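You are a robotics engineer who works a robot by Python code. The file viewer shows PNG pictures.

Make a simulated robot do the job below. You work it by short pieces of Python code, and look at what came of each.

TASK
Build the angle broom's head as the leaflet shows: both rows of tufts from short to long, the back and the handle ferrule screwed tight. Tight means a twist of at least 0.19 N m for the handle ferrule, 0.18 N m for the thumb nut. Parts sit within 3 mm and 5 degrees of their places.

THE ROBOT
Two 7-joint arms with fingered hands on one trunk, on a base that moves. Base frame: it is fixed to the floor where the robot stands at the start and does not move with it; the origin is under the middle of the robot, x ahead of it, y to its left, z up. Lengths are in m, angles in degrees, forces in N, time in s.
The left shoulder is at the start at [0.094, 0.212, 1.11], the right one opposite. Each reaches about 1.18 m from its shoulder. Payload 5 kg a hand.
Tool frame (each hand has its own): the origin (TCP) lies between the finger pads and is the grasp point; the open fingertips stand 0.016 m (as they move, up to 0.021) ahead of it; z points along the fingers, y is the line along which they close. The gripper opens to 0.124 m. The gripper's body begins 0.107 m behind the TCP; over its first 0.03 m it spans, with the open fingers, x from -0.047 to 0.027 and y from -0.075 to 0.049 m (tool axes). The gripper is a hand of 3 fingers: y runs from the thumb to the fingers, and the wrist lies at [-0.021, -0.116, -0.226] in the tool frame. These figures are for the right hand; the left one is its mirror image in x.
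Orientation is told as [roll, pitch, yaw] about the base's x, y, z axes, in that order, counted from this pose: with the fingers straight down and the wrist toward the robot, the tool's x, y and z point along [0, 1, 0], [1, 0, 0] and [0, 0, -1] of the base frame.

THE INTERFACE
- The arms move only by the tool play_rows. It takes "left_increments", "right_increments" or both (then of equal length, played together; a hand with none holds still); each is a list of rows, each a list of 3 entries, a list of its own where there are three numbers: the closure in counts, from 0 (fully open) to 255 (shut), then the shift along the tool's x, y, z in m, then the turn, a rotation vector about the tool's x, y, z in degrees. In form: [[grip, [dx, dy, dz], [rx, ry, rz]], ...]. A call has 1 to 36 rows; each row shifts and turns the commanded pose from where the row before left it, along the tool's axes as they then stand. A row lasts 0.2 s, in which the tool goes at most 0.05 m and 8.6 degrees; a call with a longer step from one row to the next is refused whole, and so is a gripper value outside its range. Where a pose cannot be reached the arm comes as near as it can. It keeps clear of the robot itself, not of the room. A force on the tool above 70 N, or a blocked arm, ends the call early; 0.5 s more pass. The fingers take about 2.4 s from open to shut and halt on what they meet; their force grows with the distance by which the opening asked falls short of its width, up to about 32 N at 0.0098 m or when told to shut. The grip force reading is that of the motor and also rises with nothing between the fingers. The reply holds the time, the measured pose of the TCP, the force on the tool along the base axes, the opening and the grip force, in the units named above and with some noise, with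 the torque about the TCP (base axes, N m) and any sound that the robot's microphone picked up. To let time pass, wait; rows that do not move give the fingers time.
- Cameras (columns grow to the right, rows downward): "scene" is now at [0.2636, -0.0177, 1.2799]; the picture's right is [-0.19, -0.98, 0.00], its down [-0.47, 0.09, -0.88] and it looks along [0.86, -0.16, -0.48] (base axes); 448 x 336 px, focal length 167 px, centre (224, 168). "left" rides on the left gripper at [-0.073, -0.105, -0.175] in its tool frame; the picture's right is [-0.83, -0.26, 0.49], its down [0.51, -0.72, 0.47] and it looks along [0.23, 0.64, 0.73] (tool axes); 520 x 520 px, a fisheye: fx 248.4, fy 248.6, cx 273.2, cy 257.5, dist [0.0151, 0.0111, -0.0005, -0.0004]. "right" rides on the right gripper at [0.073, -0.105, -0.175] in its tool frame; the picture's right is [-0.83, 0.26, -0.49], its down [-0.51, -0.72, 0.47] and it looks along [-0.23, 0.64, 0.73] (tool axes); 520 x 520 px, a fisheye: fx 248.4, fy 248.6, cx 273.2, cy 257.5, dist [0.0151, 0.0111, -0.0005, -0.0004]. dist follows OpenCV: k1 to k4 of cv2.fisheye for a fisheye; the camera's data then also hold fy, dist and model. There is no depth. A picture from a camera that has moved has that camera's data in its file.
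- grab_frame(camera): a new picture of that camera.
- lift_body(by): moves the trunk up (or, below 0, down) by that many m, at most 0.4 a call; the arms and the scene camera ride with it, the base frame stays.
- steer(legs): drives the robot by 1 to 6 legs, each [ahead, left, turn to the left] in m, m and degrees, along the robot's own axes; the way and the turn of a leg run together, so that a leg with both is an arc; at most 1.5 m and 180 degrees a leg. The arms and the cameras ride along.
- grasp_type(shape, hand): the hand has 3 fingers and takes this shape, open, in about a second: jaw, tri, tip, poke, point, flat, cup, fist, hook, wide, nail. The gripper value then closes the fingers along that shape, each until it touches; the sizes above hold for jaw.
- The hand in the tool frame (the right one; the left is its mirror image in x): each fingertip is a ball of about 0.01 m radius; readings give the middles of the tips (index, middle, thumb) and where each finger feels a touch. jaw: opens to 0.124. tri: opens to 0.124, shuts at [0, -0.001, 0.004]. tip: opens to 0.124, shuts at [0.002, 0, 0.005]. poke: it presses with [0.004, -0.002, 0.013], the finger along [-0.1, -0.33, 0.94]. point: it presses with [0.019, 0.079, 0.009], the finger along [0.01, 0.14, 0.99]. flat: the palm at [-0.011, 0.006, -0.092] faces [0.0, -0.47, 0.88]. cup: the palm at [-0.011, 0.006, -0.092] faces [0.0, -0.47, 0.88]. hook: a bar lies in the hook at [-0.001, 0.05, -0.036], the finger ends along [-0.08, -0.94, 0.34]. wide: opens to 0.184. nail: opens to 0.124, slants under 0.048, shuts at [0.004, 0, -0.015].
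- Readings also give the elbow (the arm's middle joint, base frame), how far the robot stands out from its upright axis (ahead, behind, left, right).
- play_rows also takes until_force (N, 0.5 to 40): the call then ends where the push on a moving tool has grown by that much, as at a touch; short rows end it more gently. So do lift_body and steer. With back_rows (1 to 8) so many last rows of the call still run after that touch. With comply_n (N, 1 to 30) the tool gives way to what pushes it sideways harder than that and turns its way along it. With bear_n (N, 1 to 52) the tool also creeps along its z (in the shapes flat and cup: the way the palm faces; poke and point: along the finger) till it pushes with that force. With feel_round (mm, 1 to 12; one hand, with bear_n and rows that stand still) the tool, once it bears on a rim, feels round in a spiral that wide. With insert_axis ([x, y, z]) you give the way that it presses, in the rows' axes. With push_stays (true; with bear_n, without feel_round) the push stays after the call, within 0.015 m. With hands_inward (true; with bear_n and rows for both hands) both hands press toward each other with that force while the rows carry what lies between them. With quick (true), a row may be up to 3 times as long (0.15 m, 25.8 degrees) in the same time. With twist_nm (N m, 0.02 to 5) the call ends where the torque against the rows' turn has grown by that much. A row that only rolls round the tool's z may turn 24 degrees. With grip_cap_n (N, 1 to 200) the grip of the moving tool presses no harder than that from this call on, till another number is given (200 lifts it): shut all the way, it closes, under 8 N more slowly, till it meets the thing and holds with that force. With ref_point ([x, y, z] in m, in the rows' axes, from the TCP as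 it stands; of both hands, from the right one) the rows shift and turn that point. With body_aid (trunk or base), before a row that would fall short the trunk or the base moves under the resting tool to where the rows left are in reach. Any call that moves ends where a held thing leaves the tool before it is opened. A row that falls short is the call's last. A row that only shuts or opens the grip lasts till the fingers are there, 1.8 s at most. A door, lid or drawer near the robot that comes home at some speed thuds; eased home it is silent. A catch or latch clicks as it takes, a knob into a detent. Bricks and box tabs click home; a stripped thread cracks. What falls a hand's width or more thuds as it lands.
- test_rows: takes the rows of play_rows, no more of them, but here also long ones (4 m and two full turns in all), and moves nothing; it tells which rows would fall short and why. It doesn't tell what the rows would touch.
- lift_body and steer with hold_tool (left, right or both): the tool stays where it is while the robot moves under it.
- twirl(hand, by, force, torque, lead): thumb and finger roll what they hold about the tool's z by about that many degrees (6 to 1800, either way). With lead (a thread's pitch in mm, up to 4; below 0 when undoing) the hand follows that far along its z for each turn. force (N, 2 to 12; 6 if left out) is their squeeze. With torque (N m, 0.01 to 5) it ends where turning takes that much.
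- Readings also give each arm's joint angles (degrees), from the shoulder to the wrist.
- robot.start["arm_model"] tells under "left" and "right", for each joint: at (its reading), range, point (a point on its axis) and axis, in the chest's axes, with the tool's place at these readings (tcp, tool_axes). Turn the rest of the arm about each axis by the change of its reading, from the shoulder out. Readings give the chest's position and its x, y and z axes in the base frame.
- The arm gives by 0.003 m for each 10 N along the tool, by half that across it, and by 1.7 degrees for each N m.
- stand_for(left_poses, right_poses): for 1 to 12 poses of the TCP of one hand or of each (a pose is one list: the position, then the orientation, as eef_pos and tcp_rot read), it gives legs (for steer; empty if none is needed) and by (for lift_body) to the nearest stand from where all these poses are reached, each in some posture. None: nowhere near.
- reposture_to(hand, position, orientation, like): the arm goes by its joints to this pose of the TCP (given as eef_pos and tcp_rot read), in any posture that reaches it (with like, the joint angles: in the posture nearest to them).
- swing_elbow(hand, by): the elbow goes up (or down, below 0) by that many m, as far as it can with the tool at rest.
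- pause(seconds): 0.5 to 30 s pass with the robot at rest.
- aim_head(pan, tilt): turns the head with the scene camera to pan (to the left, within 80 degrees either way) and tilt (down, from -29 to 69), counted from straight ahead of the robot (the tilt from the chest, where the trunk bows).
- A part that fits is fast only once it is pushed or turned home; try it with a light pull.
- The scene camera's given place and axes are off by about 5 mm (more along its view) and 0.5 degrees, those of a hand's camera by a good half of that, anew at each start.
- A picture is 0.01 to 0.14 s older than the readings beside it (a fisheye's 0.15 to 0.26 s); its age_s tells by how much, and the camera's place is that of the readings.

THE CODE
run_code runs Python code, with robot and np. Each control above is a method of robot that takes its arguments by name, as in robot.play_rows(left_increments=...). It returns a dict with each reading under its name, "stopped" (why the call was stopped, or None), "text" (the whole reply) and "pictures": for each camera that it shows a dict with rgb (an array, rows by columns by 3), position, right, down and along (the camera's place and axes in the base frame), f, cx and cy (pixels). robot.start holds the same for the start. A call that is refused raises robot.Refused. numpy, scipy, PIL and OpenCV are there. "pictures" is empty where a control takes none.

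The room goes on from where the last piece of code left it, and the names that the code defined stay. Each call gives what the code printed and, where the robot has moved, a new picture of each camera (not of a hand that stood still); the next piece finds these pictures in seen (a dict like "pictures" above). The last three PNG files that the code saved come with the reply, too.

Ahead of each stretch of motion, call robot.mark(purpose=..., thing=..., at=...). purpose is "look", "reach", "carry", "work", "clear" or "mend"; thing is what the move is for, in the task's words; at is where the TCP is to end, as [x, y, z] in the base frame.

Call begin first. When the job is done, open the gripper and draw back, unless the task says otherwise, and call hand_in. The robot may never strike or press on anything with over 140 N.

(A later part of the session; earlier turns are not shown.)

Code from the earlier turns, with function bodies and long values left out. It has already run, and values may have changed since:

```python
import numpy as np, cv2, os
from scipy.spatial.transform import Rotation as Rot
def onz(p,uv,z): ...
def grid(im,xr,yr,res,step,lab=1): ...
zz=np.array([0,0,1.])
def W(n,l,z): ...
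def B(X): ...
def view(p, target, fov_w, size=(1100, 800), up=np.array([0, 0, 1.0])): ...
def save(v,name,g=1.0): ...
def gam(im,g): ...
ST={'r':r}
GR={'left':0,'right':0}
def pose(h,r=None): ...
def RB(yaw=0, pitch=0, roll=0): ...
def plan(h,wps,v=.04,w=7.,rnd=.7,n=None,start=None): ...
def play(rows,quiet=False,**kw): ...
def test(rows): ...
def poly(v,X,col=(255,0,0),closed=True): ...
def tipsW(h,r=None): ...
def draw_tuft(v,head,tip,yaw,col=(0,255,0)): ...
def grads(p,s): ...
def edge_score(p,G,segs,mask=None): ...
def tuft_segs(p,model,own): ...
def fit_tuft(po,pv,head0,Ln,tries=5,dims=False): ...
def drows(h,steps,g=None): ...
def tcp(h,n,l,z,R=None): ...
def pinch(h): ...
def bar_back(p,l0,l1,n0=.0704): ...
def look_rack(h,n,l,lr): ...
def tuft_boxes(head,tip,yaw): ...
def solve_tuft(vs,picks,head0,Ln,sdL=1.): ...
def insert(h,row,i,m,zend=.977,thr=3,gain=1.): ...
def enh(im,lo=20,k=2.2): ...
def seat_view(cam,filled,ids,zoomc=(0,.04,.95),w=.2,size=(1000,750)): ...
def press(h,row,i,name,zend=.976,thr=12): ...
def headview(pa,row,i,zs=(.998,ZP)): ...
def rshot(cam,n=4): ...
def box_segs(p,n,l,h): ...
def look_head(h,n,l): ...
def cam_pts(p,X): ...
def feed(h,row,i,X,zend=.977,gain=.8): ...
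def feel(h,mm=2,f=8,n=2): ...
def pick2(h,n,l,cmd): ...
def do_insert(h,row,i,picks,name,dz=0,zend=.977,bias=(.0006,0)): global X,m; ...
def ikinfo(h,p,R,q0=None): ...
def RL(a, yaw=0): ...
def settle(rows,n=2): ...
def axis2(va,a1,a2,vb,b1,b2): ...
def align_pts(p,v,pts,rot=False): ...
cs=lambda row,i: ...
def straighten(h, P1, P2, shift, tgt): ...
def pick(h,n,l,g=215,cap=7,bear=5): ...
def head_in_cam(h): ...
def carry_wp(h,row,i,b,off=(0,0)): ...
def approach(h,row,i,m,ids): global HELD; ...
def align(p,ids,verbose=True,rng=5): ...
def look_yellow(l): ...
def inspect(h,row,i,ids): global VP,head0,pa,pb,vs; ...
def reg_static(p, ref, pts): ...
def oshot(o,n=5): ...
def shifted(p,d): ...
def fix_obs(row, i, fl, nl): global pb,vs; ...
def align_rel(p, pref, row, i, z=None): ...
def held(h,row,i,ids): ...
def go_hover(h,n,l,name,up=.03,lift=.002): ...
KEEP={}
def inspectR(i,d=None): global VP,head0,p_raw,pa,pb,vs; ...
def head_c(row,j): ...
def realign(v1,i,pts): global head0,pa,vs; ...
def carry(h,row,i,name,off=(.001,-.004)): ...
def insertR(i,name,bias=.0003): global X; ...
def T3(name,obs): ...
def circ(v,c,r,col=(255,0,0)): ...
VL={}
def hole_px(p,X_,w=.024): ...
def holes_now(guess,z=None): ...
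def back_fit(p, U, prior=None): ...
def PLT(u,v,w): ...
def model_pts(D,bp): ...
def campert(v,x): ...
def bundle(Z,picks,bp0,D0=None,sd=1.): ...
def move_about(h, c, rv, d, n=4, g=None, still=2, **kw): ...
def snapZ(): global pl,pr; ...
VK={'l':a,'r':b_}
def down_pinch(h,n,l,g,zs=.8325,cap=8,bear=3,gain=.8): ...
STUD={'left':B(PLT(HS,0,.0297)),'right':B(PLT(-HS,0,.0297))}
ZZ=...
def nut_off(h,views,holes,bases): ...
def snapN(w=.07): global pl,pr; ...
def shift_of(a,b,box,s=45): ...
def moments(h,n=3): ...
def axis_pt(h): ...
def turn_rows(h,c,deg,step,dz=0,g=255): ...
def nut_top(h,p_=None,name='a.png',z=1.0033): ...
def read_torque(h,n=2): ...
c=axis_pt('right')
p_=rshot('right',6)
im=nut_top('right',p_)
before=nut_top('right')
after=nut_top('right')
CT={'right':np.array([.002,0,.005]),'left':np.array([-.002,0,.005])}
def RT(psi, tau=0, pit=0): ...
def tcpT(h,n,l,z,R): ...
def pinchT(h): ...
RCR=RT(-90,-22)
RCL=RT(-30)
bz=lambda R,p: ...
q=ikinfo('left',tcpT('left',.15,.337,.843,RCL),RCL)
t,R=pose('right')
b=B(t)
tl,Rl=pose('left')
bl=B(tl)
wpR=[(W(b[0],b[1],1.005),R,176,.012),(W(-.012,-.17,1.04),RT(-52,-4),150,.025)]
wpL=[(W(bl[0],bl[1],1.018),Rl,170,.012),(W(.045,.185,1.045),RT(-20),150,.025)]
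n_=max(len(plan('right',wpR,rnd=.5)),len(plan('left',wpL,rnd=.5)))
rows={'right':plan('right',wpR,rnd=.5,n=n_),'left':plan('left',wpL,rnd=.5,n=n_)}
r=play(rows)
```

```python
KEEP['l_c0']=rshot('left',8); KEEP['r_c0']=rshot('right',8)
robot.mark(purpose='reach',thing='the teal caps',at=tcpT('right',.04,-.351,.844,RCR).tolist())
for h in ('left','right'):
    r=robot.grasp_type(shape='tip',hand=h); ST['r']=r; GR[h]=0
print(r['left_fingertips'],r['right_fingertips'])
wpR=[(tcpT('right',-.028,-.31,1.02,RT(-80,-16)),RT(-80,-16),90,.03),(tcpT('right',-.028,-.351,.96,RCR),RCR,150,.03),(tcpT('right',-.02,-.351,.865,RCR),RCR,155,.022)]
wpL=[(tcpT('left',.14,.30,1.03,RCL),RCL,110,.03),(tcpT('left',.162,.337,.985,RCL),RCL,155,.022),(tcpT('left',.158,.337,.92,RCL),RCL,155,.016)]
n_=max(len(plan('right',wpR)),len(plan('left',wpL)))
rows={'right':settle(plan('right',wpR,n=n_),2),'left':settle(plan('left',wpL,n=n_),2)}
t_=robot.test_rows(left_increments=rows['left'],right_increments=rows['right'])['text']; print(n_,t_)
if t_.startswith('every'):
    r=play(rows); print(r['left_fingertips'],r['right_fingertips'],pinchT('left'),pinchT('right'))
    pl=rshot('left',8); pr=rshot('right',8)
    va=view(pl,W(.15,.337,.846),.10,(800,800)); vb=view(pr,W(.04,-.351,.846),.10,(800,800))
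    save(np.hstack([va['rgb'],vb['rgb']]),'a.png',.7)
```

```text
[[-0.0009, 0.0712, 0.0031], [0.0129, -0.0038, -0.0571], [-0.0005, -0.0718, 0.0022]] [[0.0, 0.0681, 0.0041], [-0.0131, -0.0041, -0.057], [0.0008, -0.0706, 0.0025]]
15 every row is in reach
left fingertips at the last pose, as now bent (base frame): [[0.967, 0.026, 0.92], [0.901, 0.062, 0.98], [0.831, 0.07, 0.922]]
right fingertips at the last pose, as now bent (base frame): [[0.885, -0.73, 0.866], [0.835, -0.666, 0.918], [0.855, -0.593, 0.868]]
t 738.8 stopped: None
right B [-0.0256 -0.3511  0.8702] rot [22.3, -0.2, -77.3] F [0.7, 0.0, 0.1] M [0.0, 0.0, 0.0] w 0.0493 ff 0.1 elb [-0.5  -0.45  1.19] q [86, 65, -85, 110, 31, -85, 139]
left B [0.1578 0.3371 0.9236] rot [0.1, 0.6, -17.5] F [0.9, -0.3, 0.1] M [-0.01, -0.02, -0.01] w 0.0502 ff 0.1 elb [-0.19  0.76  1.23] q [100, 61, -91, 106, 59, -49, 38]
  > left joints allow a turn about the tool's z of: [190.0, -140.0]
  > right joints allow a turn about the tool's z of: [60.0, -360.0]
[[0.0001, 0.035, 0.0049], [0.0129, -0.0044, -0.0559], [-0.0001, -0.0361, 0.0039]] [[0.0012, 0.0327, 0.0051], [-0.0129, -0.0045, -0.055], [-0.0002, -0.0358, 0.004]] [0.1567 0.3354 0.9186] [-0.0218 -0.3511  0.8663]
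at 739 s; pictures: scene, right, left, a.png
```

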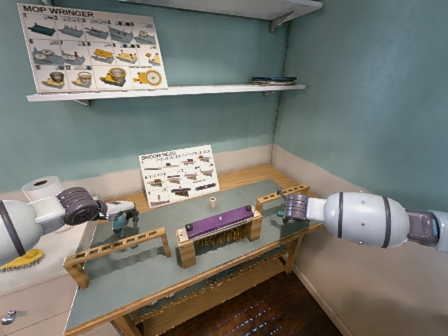

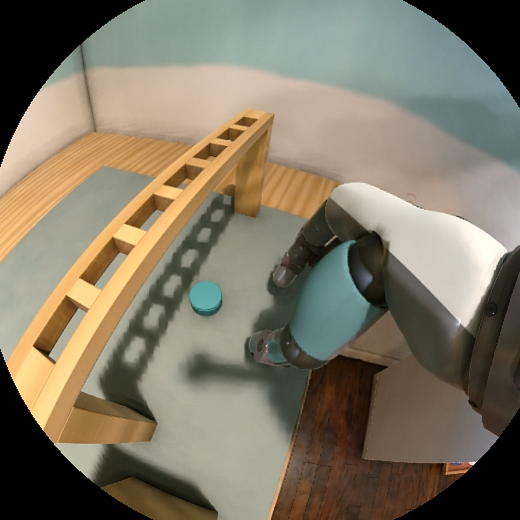

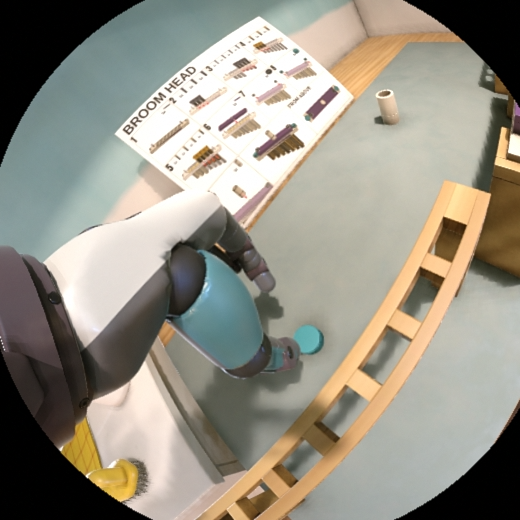

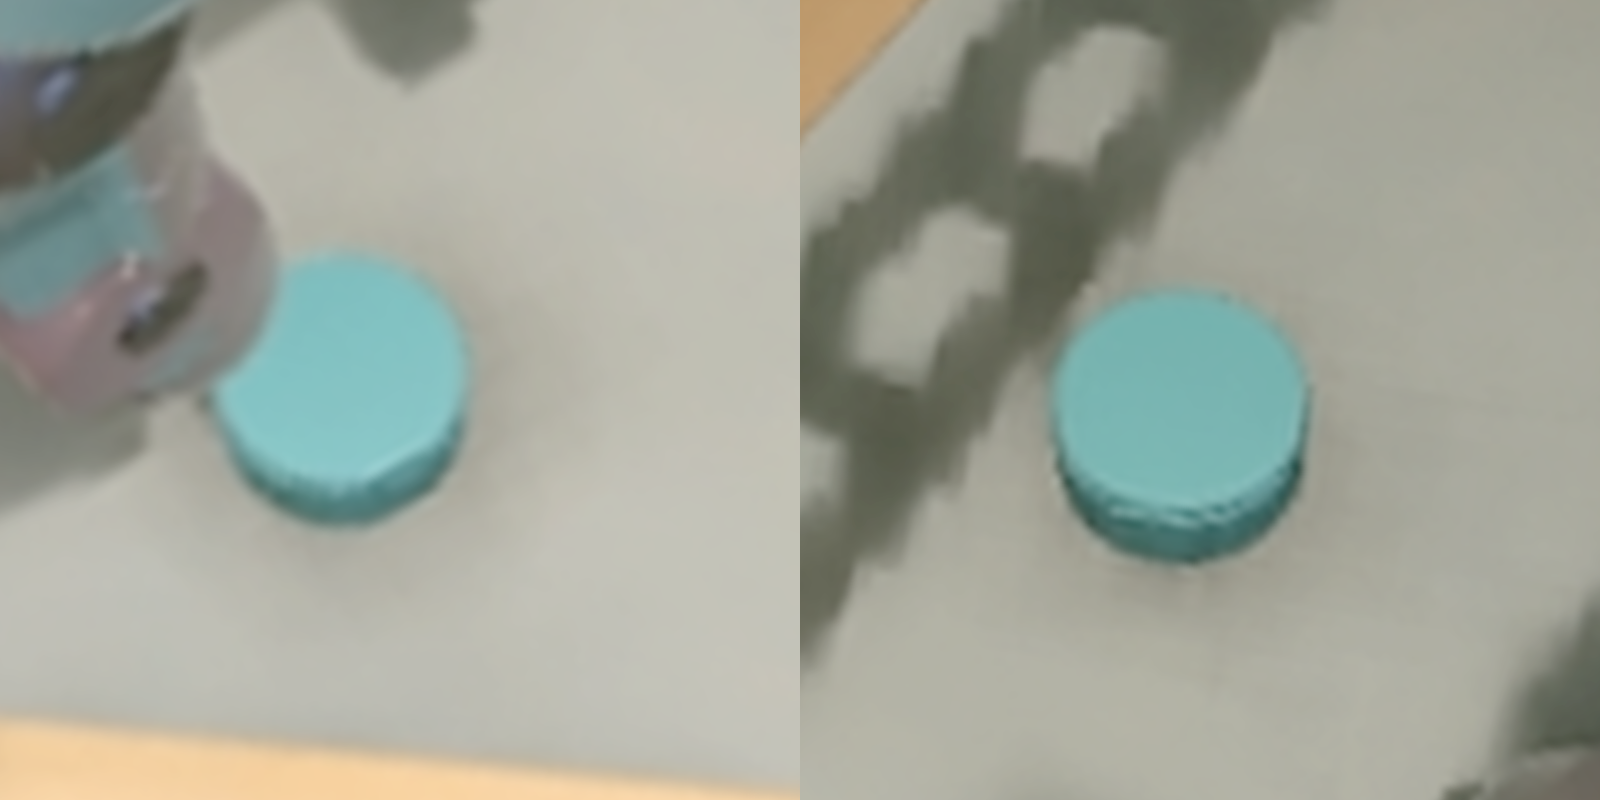

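```python
CT={'right':np.array([.0005,-.001,.0045]),'left':np.array([-.0003,-.0005,.0045])}
ZC=.8468
cL=B(onz(va,(342,368),ZC)); cR=B(onz(vb,(381,398),ZC)); print(cL,cR)
T3('left',[(va,(342,368)),(VL['l_b20.145'],(191,128)),(VL['l_b30.145'],(187,130))]); T3('right',[(vb,(381,398)),(VK['r'],(651,608)),(VK['l'],(496,442))])
print('bar front edge',[B(onz(pr,uv,.9712)).round(4) for uv in [(100,330),(180,200)]])
wpL=[(tcpT('left',cL[0]+.002,cL[1],.875,RCL),RCL,155,.014),(tcpT('left',cL[0],cL[1],.852,RCL),RCL,158,.009)]
wpR=[(tcpT('right',-.005,cR[1],.851,RCR),RCR,155,.008),(tcpT('right',.012,cR[1],.848,RCR),RCR,155,.007)]
n_=len(plan('left',wpL,rnd=.5))
r=play({'left':plan('left',wpL,rnd=.5),'right':plan('right',wpR,rnd=.5,n=n_)})
b=pinchT('right'); k=6
r=play({'right':settle(drows('right',[((cR[0]-b[0])/k,(cR[1]-b[1])/k,(.8475-b[2])/k)]*k,158),1)},until_force=3)
print(pinchT('left'),pinchT('right'))
pl=rshot('left',6); pr=rshot('right',6)
va=view(pl,W(*cL),.10,(800,800)); vb=view(pr,W(*cR),.10,(800,800))
for v,c_ in ((va,cL),(vb,cR)): v['rgb']=gam(v['rgb'],.7); circ(v,c_,.016)
save(np.hstack([va['rgb'],vb['rgb']]),'a.png')
```

```text
[0.1533 0.3446 0.8468] [ 0.0419 -0.3496  0.8468]
left [152.4 344.4 846.9] [[1.2, 6.3], [-0.9, 0.3], [3.7, -1.8]]
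right [  42.5 -350.8  843.5] [[1.2, 4.8], [2.8, -4.5], [2.6, 0.6]]
bar front edge [array([ 0.0345, -0.2553,  0.9712]), array([ 0.0415, -0.3352,  0.9712])]
t 740.7 stopped: None
left B [0.155 0.343 0.856] rot [-0.2, 0.0, -17.5] F [0.9, 0.7, -0.5] M [0.02, 0.0, 0.0] w 0.0473 ff 0.1 elb [-0.2   0.76  1.21] q [95, 61, -93, 103, 54, -43, 40]
right B [ 0.0085 -0.3514  0.8518] rot [21.6, 0.1, -77.7] F [-0.2, -0.3, 0.0] M [-0.02, 0.02, 0.06] w 0.0493 ff 0.0 elb [-0.47 -0.43  1.17] q [87, 61, -86, 104, 31, -83, 138]
  > left joints allow a turn about the tool's z of: [190.0, -140.0]
  > right joints allow a turn about the tool's z of: [60.0, -360.0]
t 742.3 stopped: None
right B [ 0.0419 -0.3496  0.8502] rot [21.6, 0.1, -77.7] F [0.9, 1.1, 1.2] M [0.01, 0.0, 0.01] w 0.0485 ff 0.1 elb [-0.44 -0.42  1.17] q [87, 58, -85, 99, 32, -83, 136]
  > right joints allow a turn about the tool's z of: [70.0, -360.0]
[0.1545 0.343  0.8516] [ 0.044  -0.3486  0.8462]
at 742 s; pictures: scene, right, left, a.png
```

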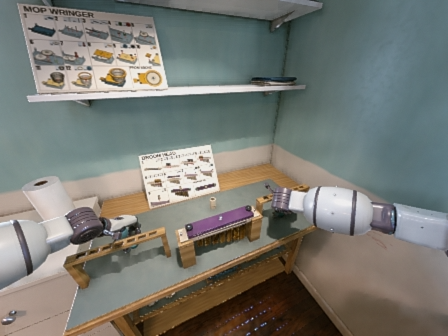

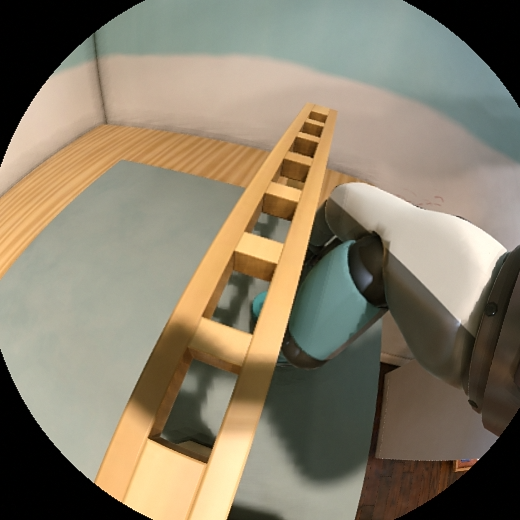

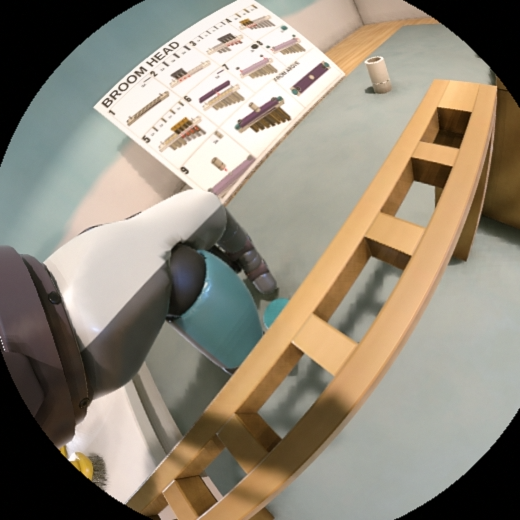

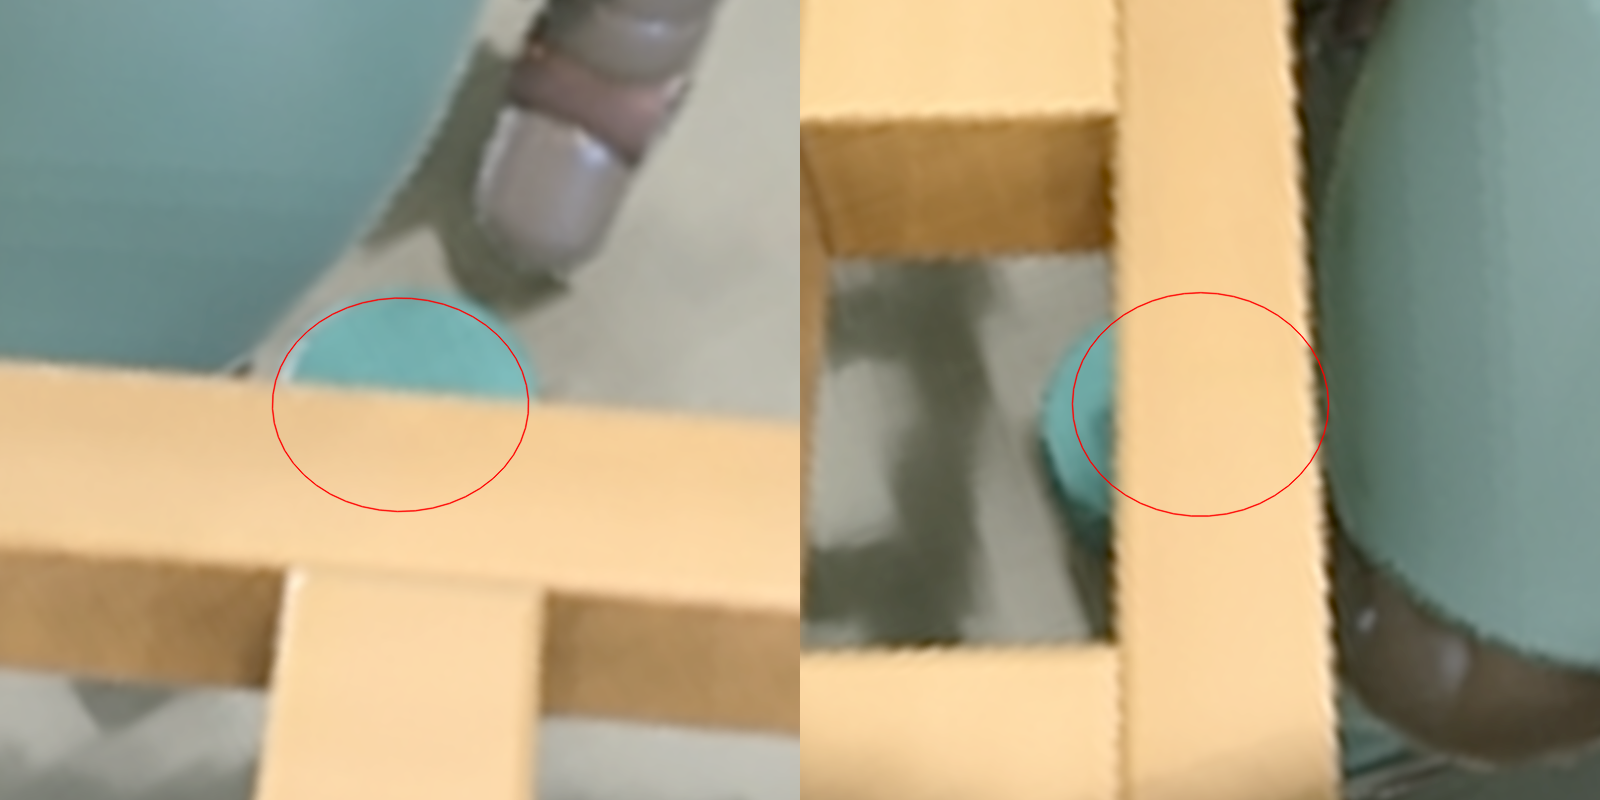

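```python
for h in ('right','left'):
    b=pinchT(h); k=int(np.ceil((b[2]-.8445)/.003))
    r=play({h:drows(h,[(0,0,-(b[2]-.8445)/k)]*k+[(0,0,-.0012)]*4,168)},until_force=2.5); print(pinchT(h))
ok=max(pinchT('right')[2],pinchT('left')[2])<.8455
if ok:
    r=play({h:[[255,[0,0,0],[0,0,0]]]*2 for h in ('left','right')},grip_cap_n=8); print(r['left_fingertips'],r['right_fingertips'],pinchT('left'),pinchT('right'))
pl=rshot('left',6); pr=rshot('right',6)
va=view(pl,W(*cL),.10,(800,800)); vb=view(pr,W(*cR),.10,(800,800))
for v,c_ in ((va,cL),(vb,cR)): v['rgb']=gam(v['rgb'],.7); circ(v,c_,.016)
save(np.hstack([va['rgb'],vb['rgb']]),'a.png')
```

```text
t 743.4 stopped: stopped in row 3 (right hand): the force on the tool changed by as much as was asked; the commanded pose now lies on the row's line, as far along as the tool got
right B [ 0.0412 -0.351   0.8495] rot [21.6, 0.1, -77.7] F [-0.4, -1.1, 0.2] M [-0.02, 0.03, 0.0] w 0.0435 ff 0.1 elb [-0.45 -0.42  1.17] q [87, 58, -85, 99, 31, -83, 136]
  > right joints allow a turn about the tool's z of: [70.0, -360.0]
  > stopped in row 3 (right hand): the force on the tool changed by as much as was asked; the commanded pose now lies on the row's line, as far along as the tool got
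[ 0.0433 -0.35    0.8455]
t 745.1 stopped: stopped in row 6 (left hand): the force on the tool changed by as much as was asked; the commanded pose now lies on the row's line, as far along as the tool got
left B [0.1549 0.3432 0.8487] rot [-0.2, -0.1, -17.5] F [-0.2, -0.5, 1.0] M [0.0, -0.04, 0.02] w 0.0403 ff 0.0 elb [-0.19  0.76  1.2 ] q [94, 60, -93, 103, 53, -43, 40]
  > left_touch: [[-0.0052, 0.0337, 0.0164], -, -]
  > left joints allow a turn about the tool's z of: [190.0, -140.0]
  > stopped in row 6 (left hand): the force on the tool changed by as much as was asked; the commanded pose now lies on the row's line, as far along as the tool got
[0.1543 0.3432 0.8442]
at 745 s; pictures: scene, right, left, a.png
```

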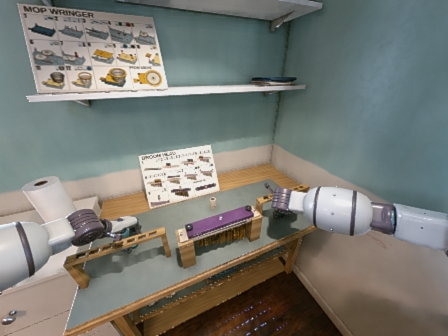

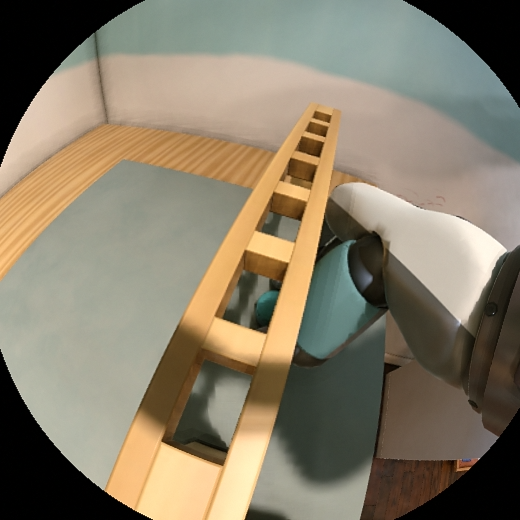

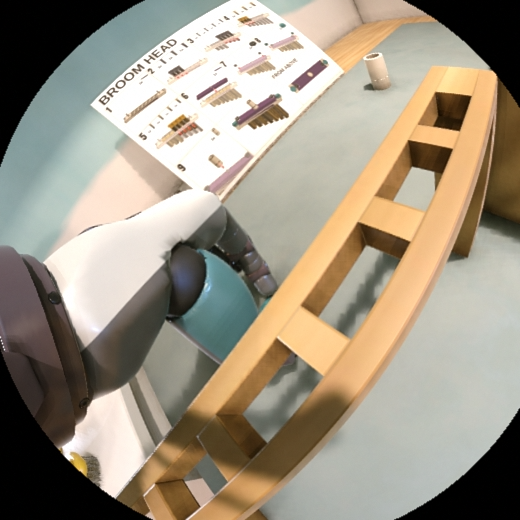

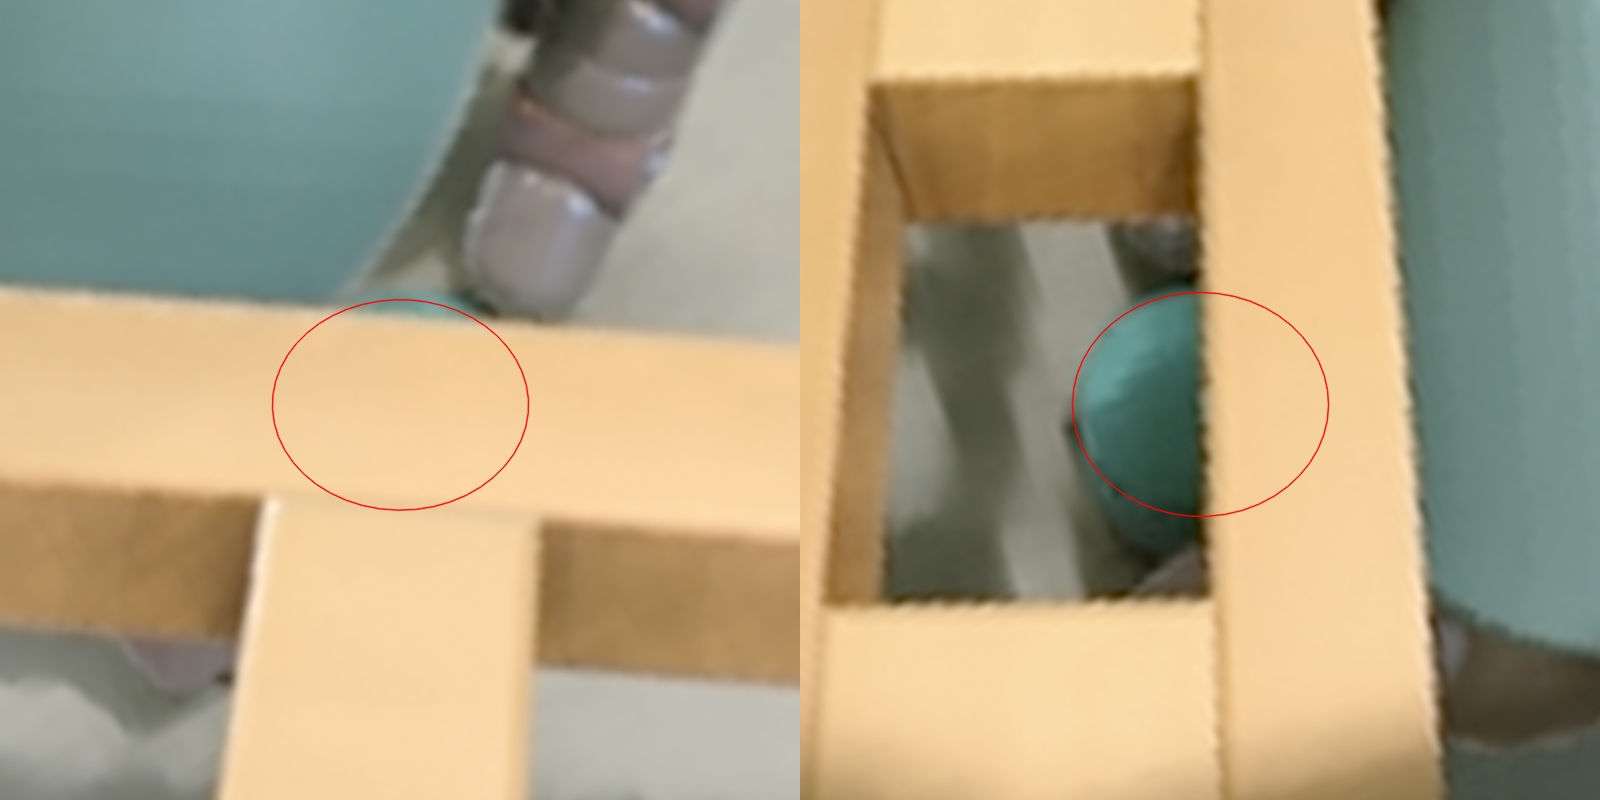

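```python
for h in ('right','left'):
    _,R=pose(h)
    r=play({h:[[255,[0,0,0],[0,0,0]]]},grip_cap_n=7,bear_n=4); print(r[h+'_fingertips'],pinchT(h),[B(x).round(4) for x in tipsW(h)])
    t,R=pose(h); print('touch',[B(t+R@np.array(x)).round(4) for x in r[h+'_touch'] if x])
pl=rshot('left',6); pr=rshot('right',6)
va=view(pl,W(*cL),.10,(800,800)); vb=view(pr,W(*cR),.10,(800,800))
for v,c_ in ((va,cL),(vb,cR)): v['rgb']=gam(v['rgb'],.7); circ(v,c_,.016)
save(np.hstack([va['rgb'],vb['rgb']]),'a.png')
```

```text
t 747.0 stopped: None
right B [ 0.0415 -0.351   0.8488] rot [21.7, 0.3, -77.5] F [-0.8, 0.7, 2.4] M [0.06, 0.01, 0.01] w 0.0284 ff 7.0 elb [-0.44 -0.42  1.17] q [87, 57, -85, 99, 32, -82, 136]
  > left_touch: [[-0.0054, 0.0336, 0.0164], -, -]
  > right_touch: [[0.0009, 0.0164, 0.0051], -, [-0.0023, -0.019, 0.0066]]
  > right joints allow a turn about the tool's z of: [70.0, -360.0]
[[0.0029, 0.023, 0.0053], [-0.0115, -0.0042, -0.0673], [-0.0007, -0.025, 0.0032]] [ 0.0436 -0.35    0.8448] [array([ 0.0462, -0.374 ,  0.8448]), array([ 0.0059, -0.3472,  0.9071]), array([ 0.042 , -0.326 ,  0.8457])]
touch [array([ 0.0442, -0.3674,  0.8443]), array([ 0.0418, -0.332 ,  0.8419])]
t 748.9 stopped: None
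left B [0.1548 0.3432 0.8483] rot [-0.3, -0.4, -17.6] F [0.4, -0.1, 3.0] M [-0.05, -0.13, 0.02] w 0.0285 ff 6.6 elb [-0.19  0.76  1.2 ] q [94, 60, -92, 103, 53, -42, 40]
  > left_touch: [[-0.0031, 0.0192, 0.0086], -, [-0.0007, -0.0158, 0.0041]]
  > right_touch: [[0.0017, 0.0165, 0.0053], -, [-0.0018, -0.0186, 0.007]]
  > left joints allow a turn about the tool's z of: [190.0, -140.0]
[[-0.0024, 0.023, 0.0047], [0.0116, -0.0053, -0.0673], [-0.0003, -0.0243, 0.0027]] [0.1542 0.3431 0.8438] [array([0.1735, 0.3295, 0.8438]), array([0.1558, 0.3564, 0.9155]), array([0.1336, 0.355 , 0.8454])]
touch [array([0.1699, 0.3308, 0.8399]), array([0.1408, 0.3504, 0.8441])]
at 749 s; pictures: scene, right, left, a.png
```

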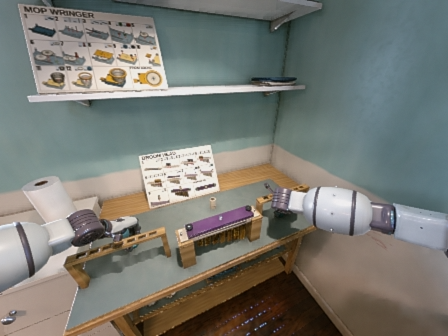

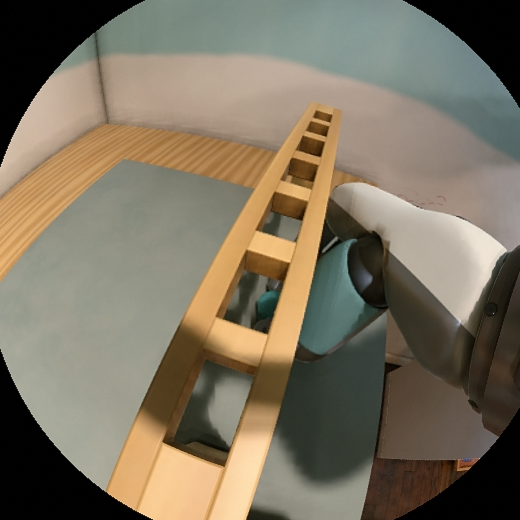

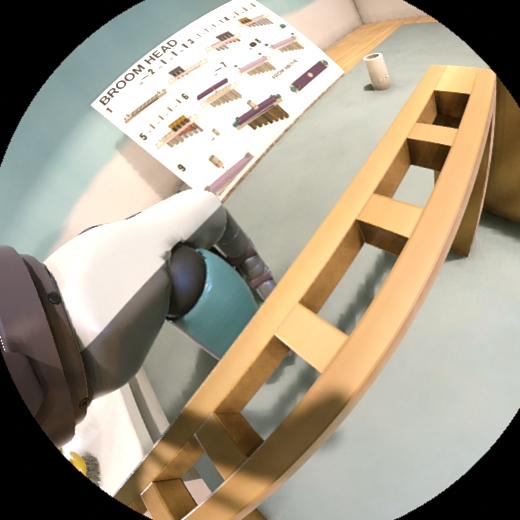

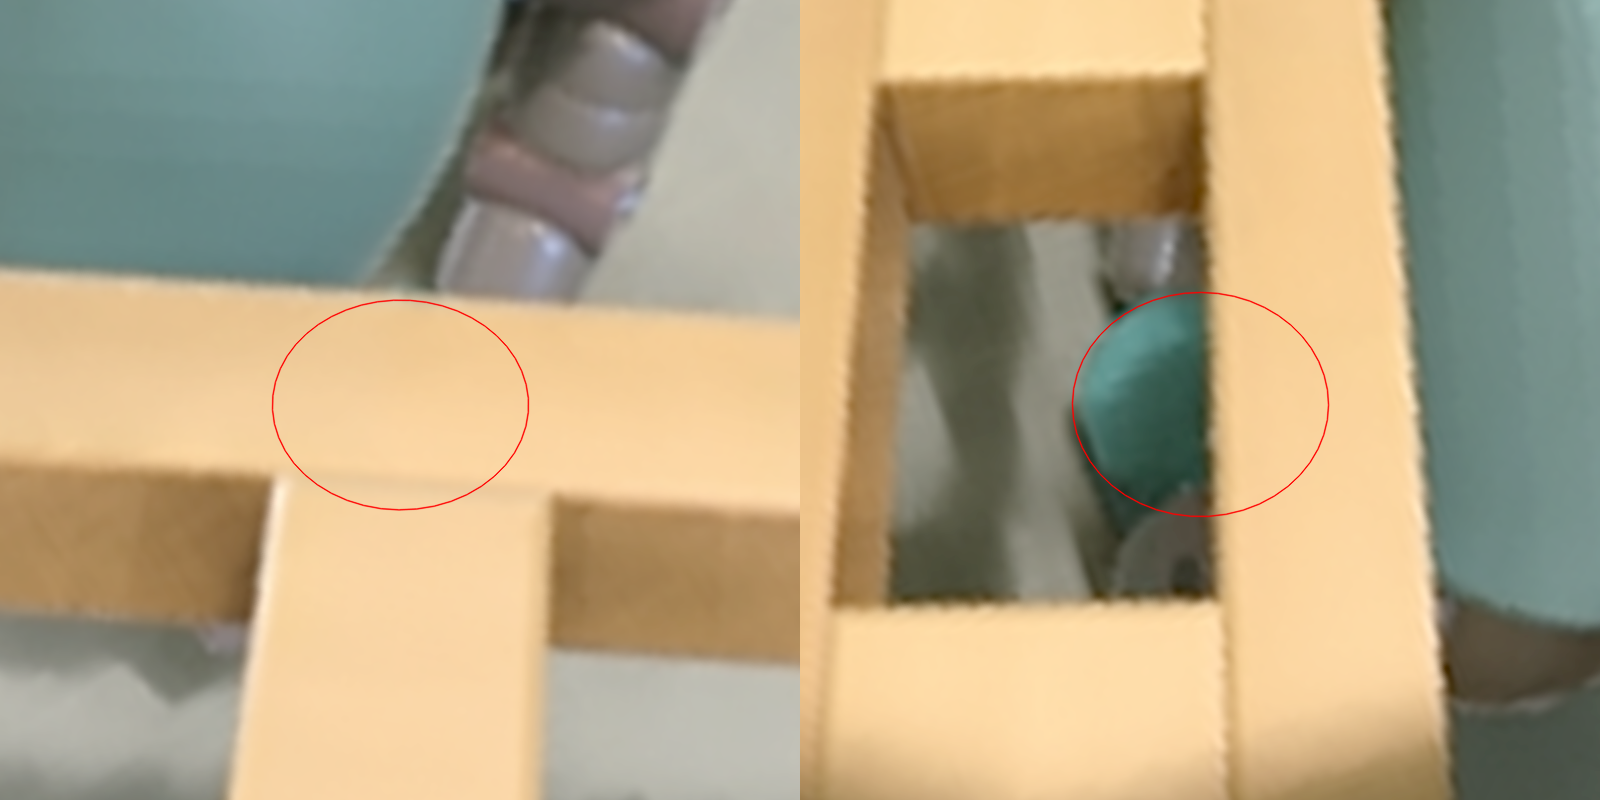

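```python
robot.mark(purpose='carry',thing='the teal caps',at=W(.001,-.154,.985).tolist())
tR,Rr=pose('right'); tL,Rl=pose('left'); bR=pinchT('right'); bL=pinchT('left')
wpR=[(tcpT('right',bR[0]-.004,bR[1],.849,Rr),Rr,255,.004),(tcpT('right',.0,bR[1],.853,Rr),Rr,255,.008),(tcpT('right',-.018,bR[1],.862,Rr),Rr,255,.008)]
wpL=[(tcpT('left',bL[0],bL[1],.85,Rl),Rl,255,.004),(tcpT('left',bL[0]+.003,bL[1],.89,Rl),Rl,255,.008)]
n_=len(plan('right',wpR))
r=play({'right':settle(plan('right',wpR),1),'left':settle(plan('left',wpL,n=n_),1)}); print(r['left_fingertips'],r['right_fingertips'])
pl=rshot('left',6); pr=rshot('right',6)
def cap_view(h,p_,w=.07):
    b=pinchT(h); v=view(p_,W(*b),w,(800,800)); v['rgb']=gam(v['rgb'],.7); c_=b+[0,0,.0025]; circ(v,c_,.016); circ(v,c_-[0,0,.0143],.016,(0,255,0)); return v
va=cap_view('left',pl); vb=cap_view('right',pr)
save(np.hstack([va['rgb'],vb['rgb']]),'a.png')
```

```text
t 751.6 stopped: None
right B [-0.0189 -0.3504  0.8647] rot [21.6, 0.1, -77.7] F [0.5, -0.1, -1.0] M [-0.02, 0.01, 0.0] w 0.0283 ff 7.2 elb [-0.49 -0.44  1.18] q [86, 64, -85, 108, 31, -85, 138]
left B [0.1579 0.3436 0.8929] rot [-0.3, 0.0, -17.5] F [0.1, 0.7, 0.0] M [0.01, 0.0, -0.03] w 0.0285 ff 7.4 elb [-0.2   0.76  1.22] q [97, 61, -91, 105, 57, -46, 38]
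  > left_touch: [[-0.0018, 0.0157, 0.0036], -, [-0.0006, -0.0163, 0.0034]]
  > right_touch: [[0.0009, 0.0159, 0.0053], -, [0.0016, -0.0158, 0.0032]]
  > left joints allow a turn about the tool's z of: [190.0, -140.0]
  > right joints allow a turn about the tool's z of: [60.0, -360.0]
[[-0.0024, 0.023, 0.0047], [0.0121, -0.0041, -0.0702], [-0.0003, -0.0243, 0.0027]] [[0.0029, 0.023, 0.0053], [-0.0125, -0.0049, -0.0696], [0.0002, -0.0245, 0.0029]]
at 752 s; pictures: scene, right, left, a.png
```

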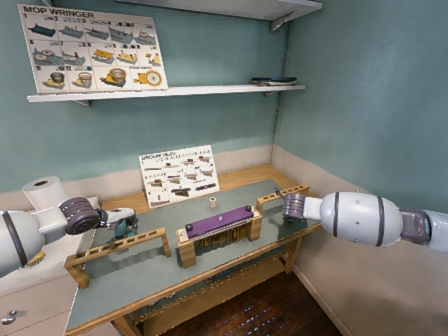

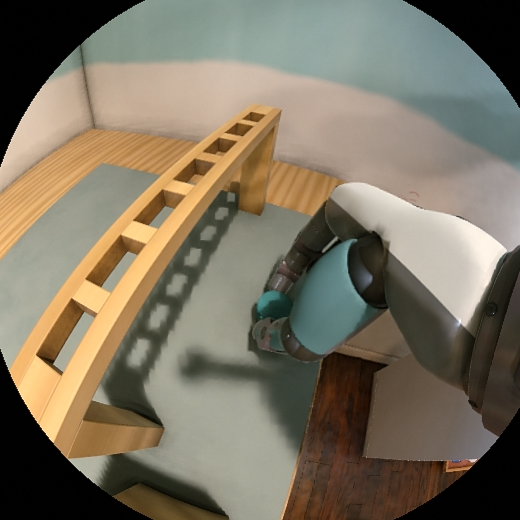

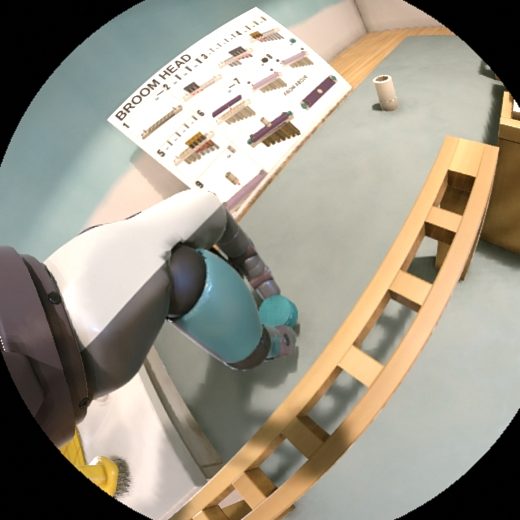

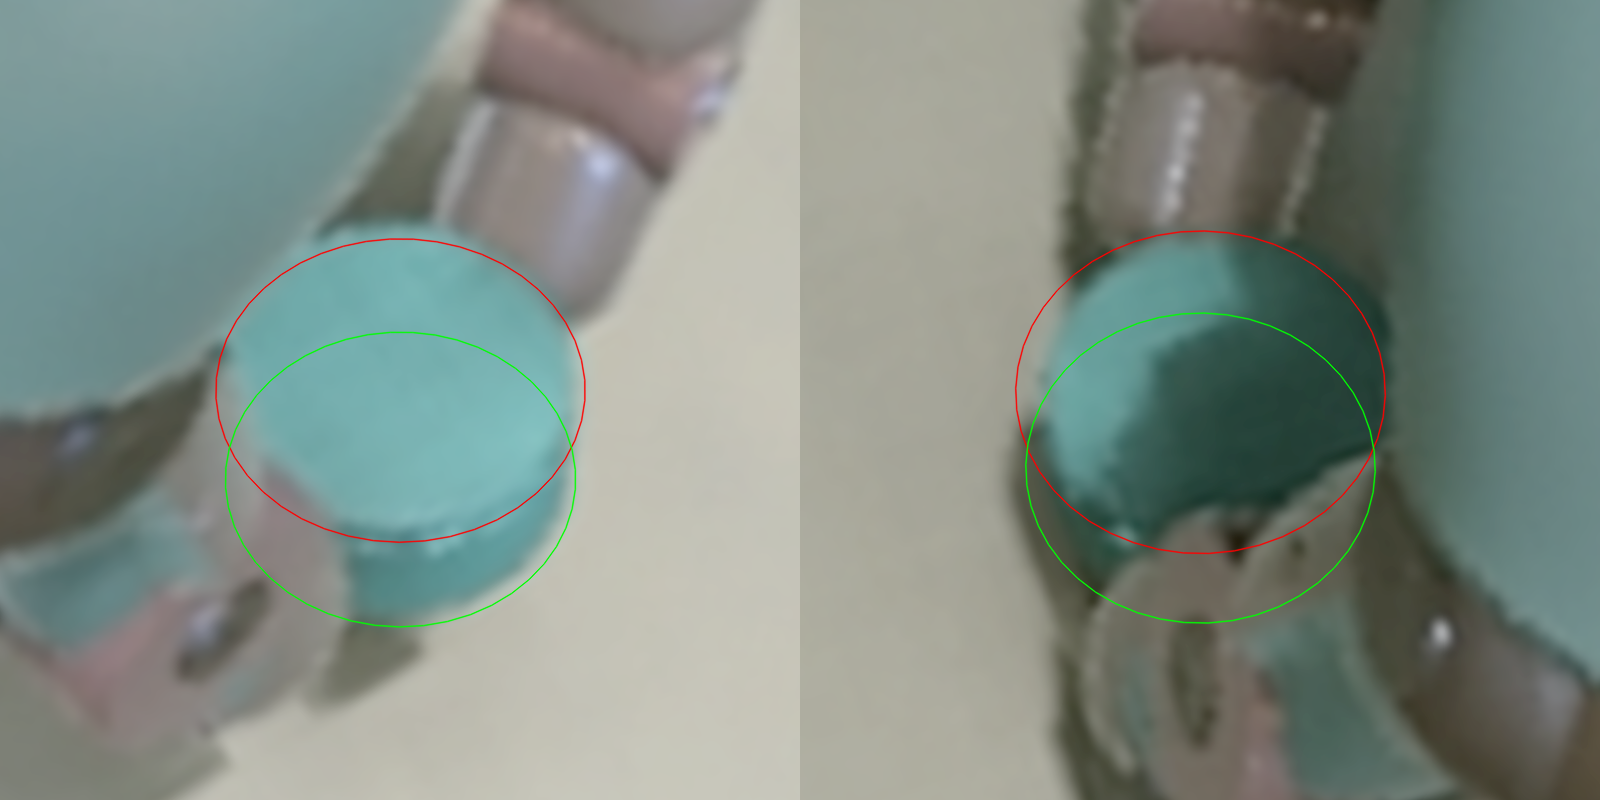

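```python
def cyl(v,c,a,rad,hgt,col=(255,0,0),col2=(0,255,0)):
    a=a/np.linalg.norm(a); e=np.cross(a,[.3,.9,.1]); e/=np.linalg.norm(e); f=np.cross(a,e); t=np.linspace(0,2*np.pi,60)[:,None]; ring=rad*(e*np.cos(t)+f*np.sin(t))
    poly(v,c+ring,col); poly(v,c-a*hgt+ring,col2)
pr=rshot('right',16); t,R=pose('right'); P0=t+R@np.array([.0012,0,.0042])
ims=[]
for ang in (None,0,11,22):
    v=view(pr,P0,.055,(700,700)); g=v['rgb'].astype(float)
    v['rgb']=gam(v['rgb'],.6)
    if ang is not None:
        a=Rot.from_rotvec(R[:,1]*np.radians(ang)).apply(zz); cyl(v,P0+a*.0035,a,.016,.0143)
        print(ang,a@-R[:,2])
    ims.append(v['rgb'])
save(np.vstack([np.hstack(ims[:2]),np.hstack(ims[2:])]),'a.png')
```

```text
0 0.9297750697580405
11 0.9829338520537851
22 0.9999741076557991
at 752 s; pictures: a.png
```

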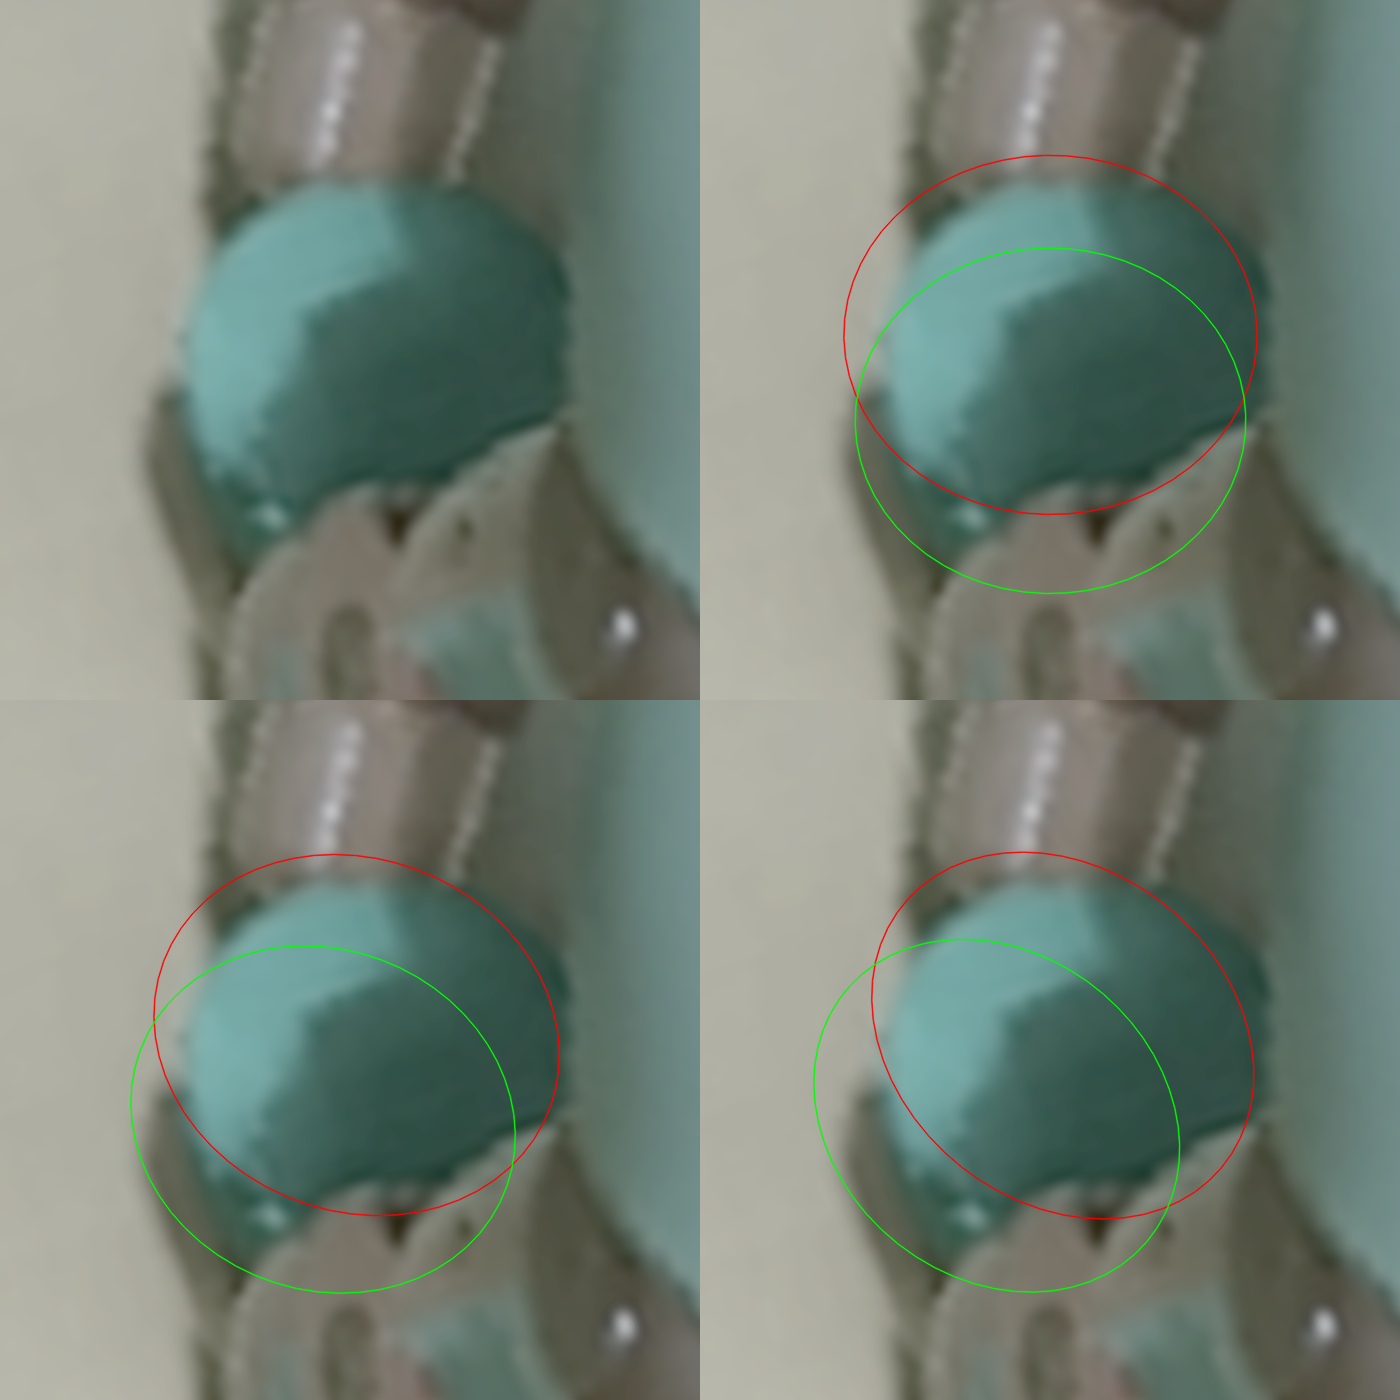

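```python
PIN={'left':B(PLT(.1544,0,.011)),'right':B(PLT(-.1544,0,.011))}; print(PIN)
Rz=lambda a:Rot.from_rotvec(zz*np.radians(a)).as_matrix()
tR,Rr=pose('right'); tL,Rl=pose('left'); bR=pinchT('right'); bL=pinchT('left')
R1,R2,R3=Rz(18)@Rr,Rz(80)@Rr,Rz(90)@Rr; L1,L2=Rz(8)@Rl,Rz(30)@Rl
wpR=[(tcpT('right',-.03,-.335,.93,Rz(6)@Rr),Rz(6)@Rr,255,.012),(tcpT('right',-.032,-.30,1.0,R1),R1,255,.014),(tcpT('right',-.008,-.19,1.025,R2),R2,255,.013),(tcpT('right',.002,-.156,1.022,R3),R3,255,.01),(tcpT('right',.002,-.154,1.008,R3),R3,255,.007)]
wpL=[(tcpT('left',.158,.335,.95,Rl),Rl,255,.012),(tcpT('left',.14,.315,1.02,L1),L1,255,.014),(tcpT('left',.03,.185,1.028,L2),L2,255,.014),(tcpT('left',.004,.156,1.022,L2),L2,255,.01),(tcpT('left',.003,.154,1.008,L2),L2,255,.007)]
n_=min(34,max(len(plan('right',wpR,w=5,rnd=.9)),len(plan('left',wpL,w=5,rnd=.9))))
rows={'right':settle(plan('right',wpR,w=5,rnd=.9,n=n_),2),'left':settle(plan('left',wpL,w=5,rnd=.9,n=n_),2)}
t_=robot.test_rows(left_increments=rows['left'],right_increments=rows['right'])['text']; print(n_,t_)
def snapC(w=.09,z=.02):
    global pl,pr
    pl=rshot('left',8); pr=rshot('right',8)
    for h,p_ in (('l',pl),('r',pr)):
        for s_,sg in (('L',1),('R',-1)): ZZ[h+s_]=view(p_,PLT(sg*.143,0,z),w,(800,800))
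    save(np.hstack([ZZ['lL']['rgb'],ZZ['rL']['rgb']]),'a.png',.7); save(np.hstack([ZZ['lR']['rgb'],ZZ['rR']['rgb']]),'b.png',.7)
if t_.startswith('every'):
    r=play(rows); print(pinchT('left'),pinchT('right')); snapC()
```

```text
{'left': array([0.0027, 0.1544, 0.9832]), 'right': array([ 0.0009, -0.1544,  0.9832])}
34 every row is in reach
left fingertips at the last pose, as now bent (base frame): [[0.811, -0.161, 1.008], [0.781, -0.152, 1.084], [0.765, -0.169, 1.01]]
right fingertips at the last pose, as now bent (base frame): [[0.876, -0.458, 1.007], [0.858, -0.503, 1.072], [0.83, -0.47, 1.009]]
t 758.9 stopped: None
right B [ 0.0025 -0.1549  1.0113] rot [21.6, -0.1, 12.6] F [-0.1, 0.1, -1.2] M [0.02, -0.01, -0.03] w 0.0283 ff 7.0 elb [-0.51 -0.45  1.24] q [99, 68, -82, 112, 78, -45, 40]
left B [0.0013 0.153  1.0124] rot [-0.2, 0.2, 12.3] F [-0.4, 0.1, 0.5] M [0.03, -0.01, -0.03] w 0.0285 ff 7.0 elb [-0.09  0.62  1.24] q [105, 41, -88, 126, 47, -95, 96]
  > left_touch: [[-0.0018, 0.0161, 0.0043], -, [-0.0018, -0.0157, 0.003]]
  > right_touch: [[0.0018, 0.0159, 0.0047], -, [0.0003, -0.016, 0.0029]]
  > left joints allow a turn about the tool's z of: [260.0, -80.0]
  > right joints allow a turn about the tool's z of: [140.0, -190.0]
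[0.0008 0.1527 1.0079] [ 0.0015 -0.1528  1.0073]
at 759 s; pictures: scene, right, left, a.png, b.png
```

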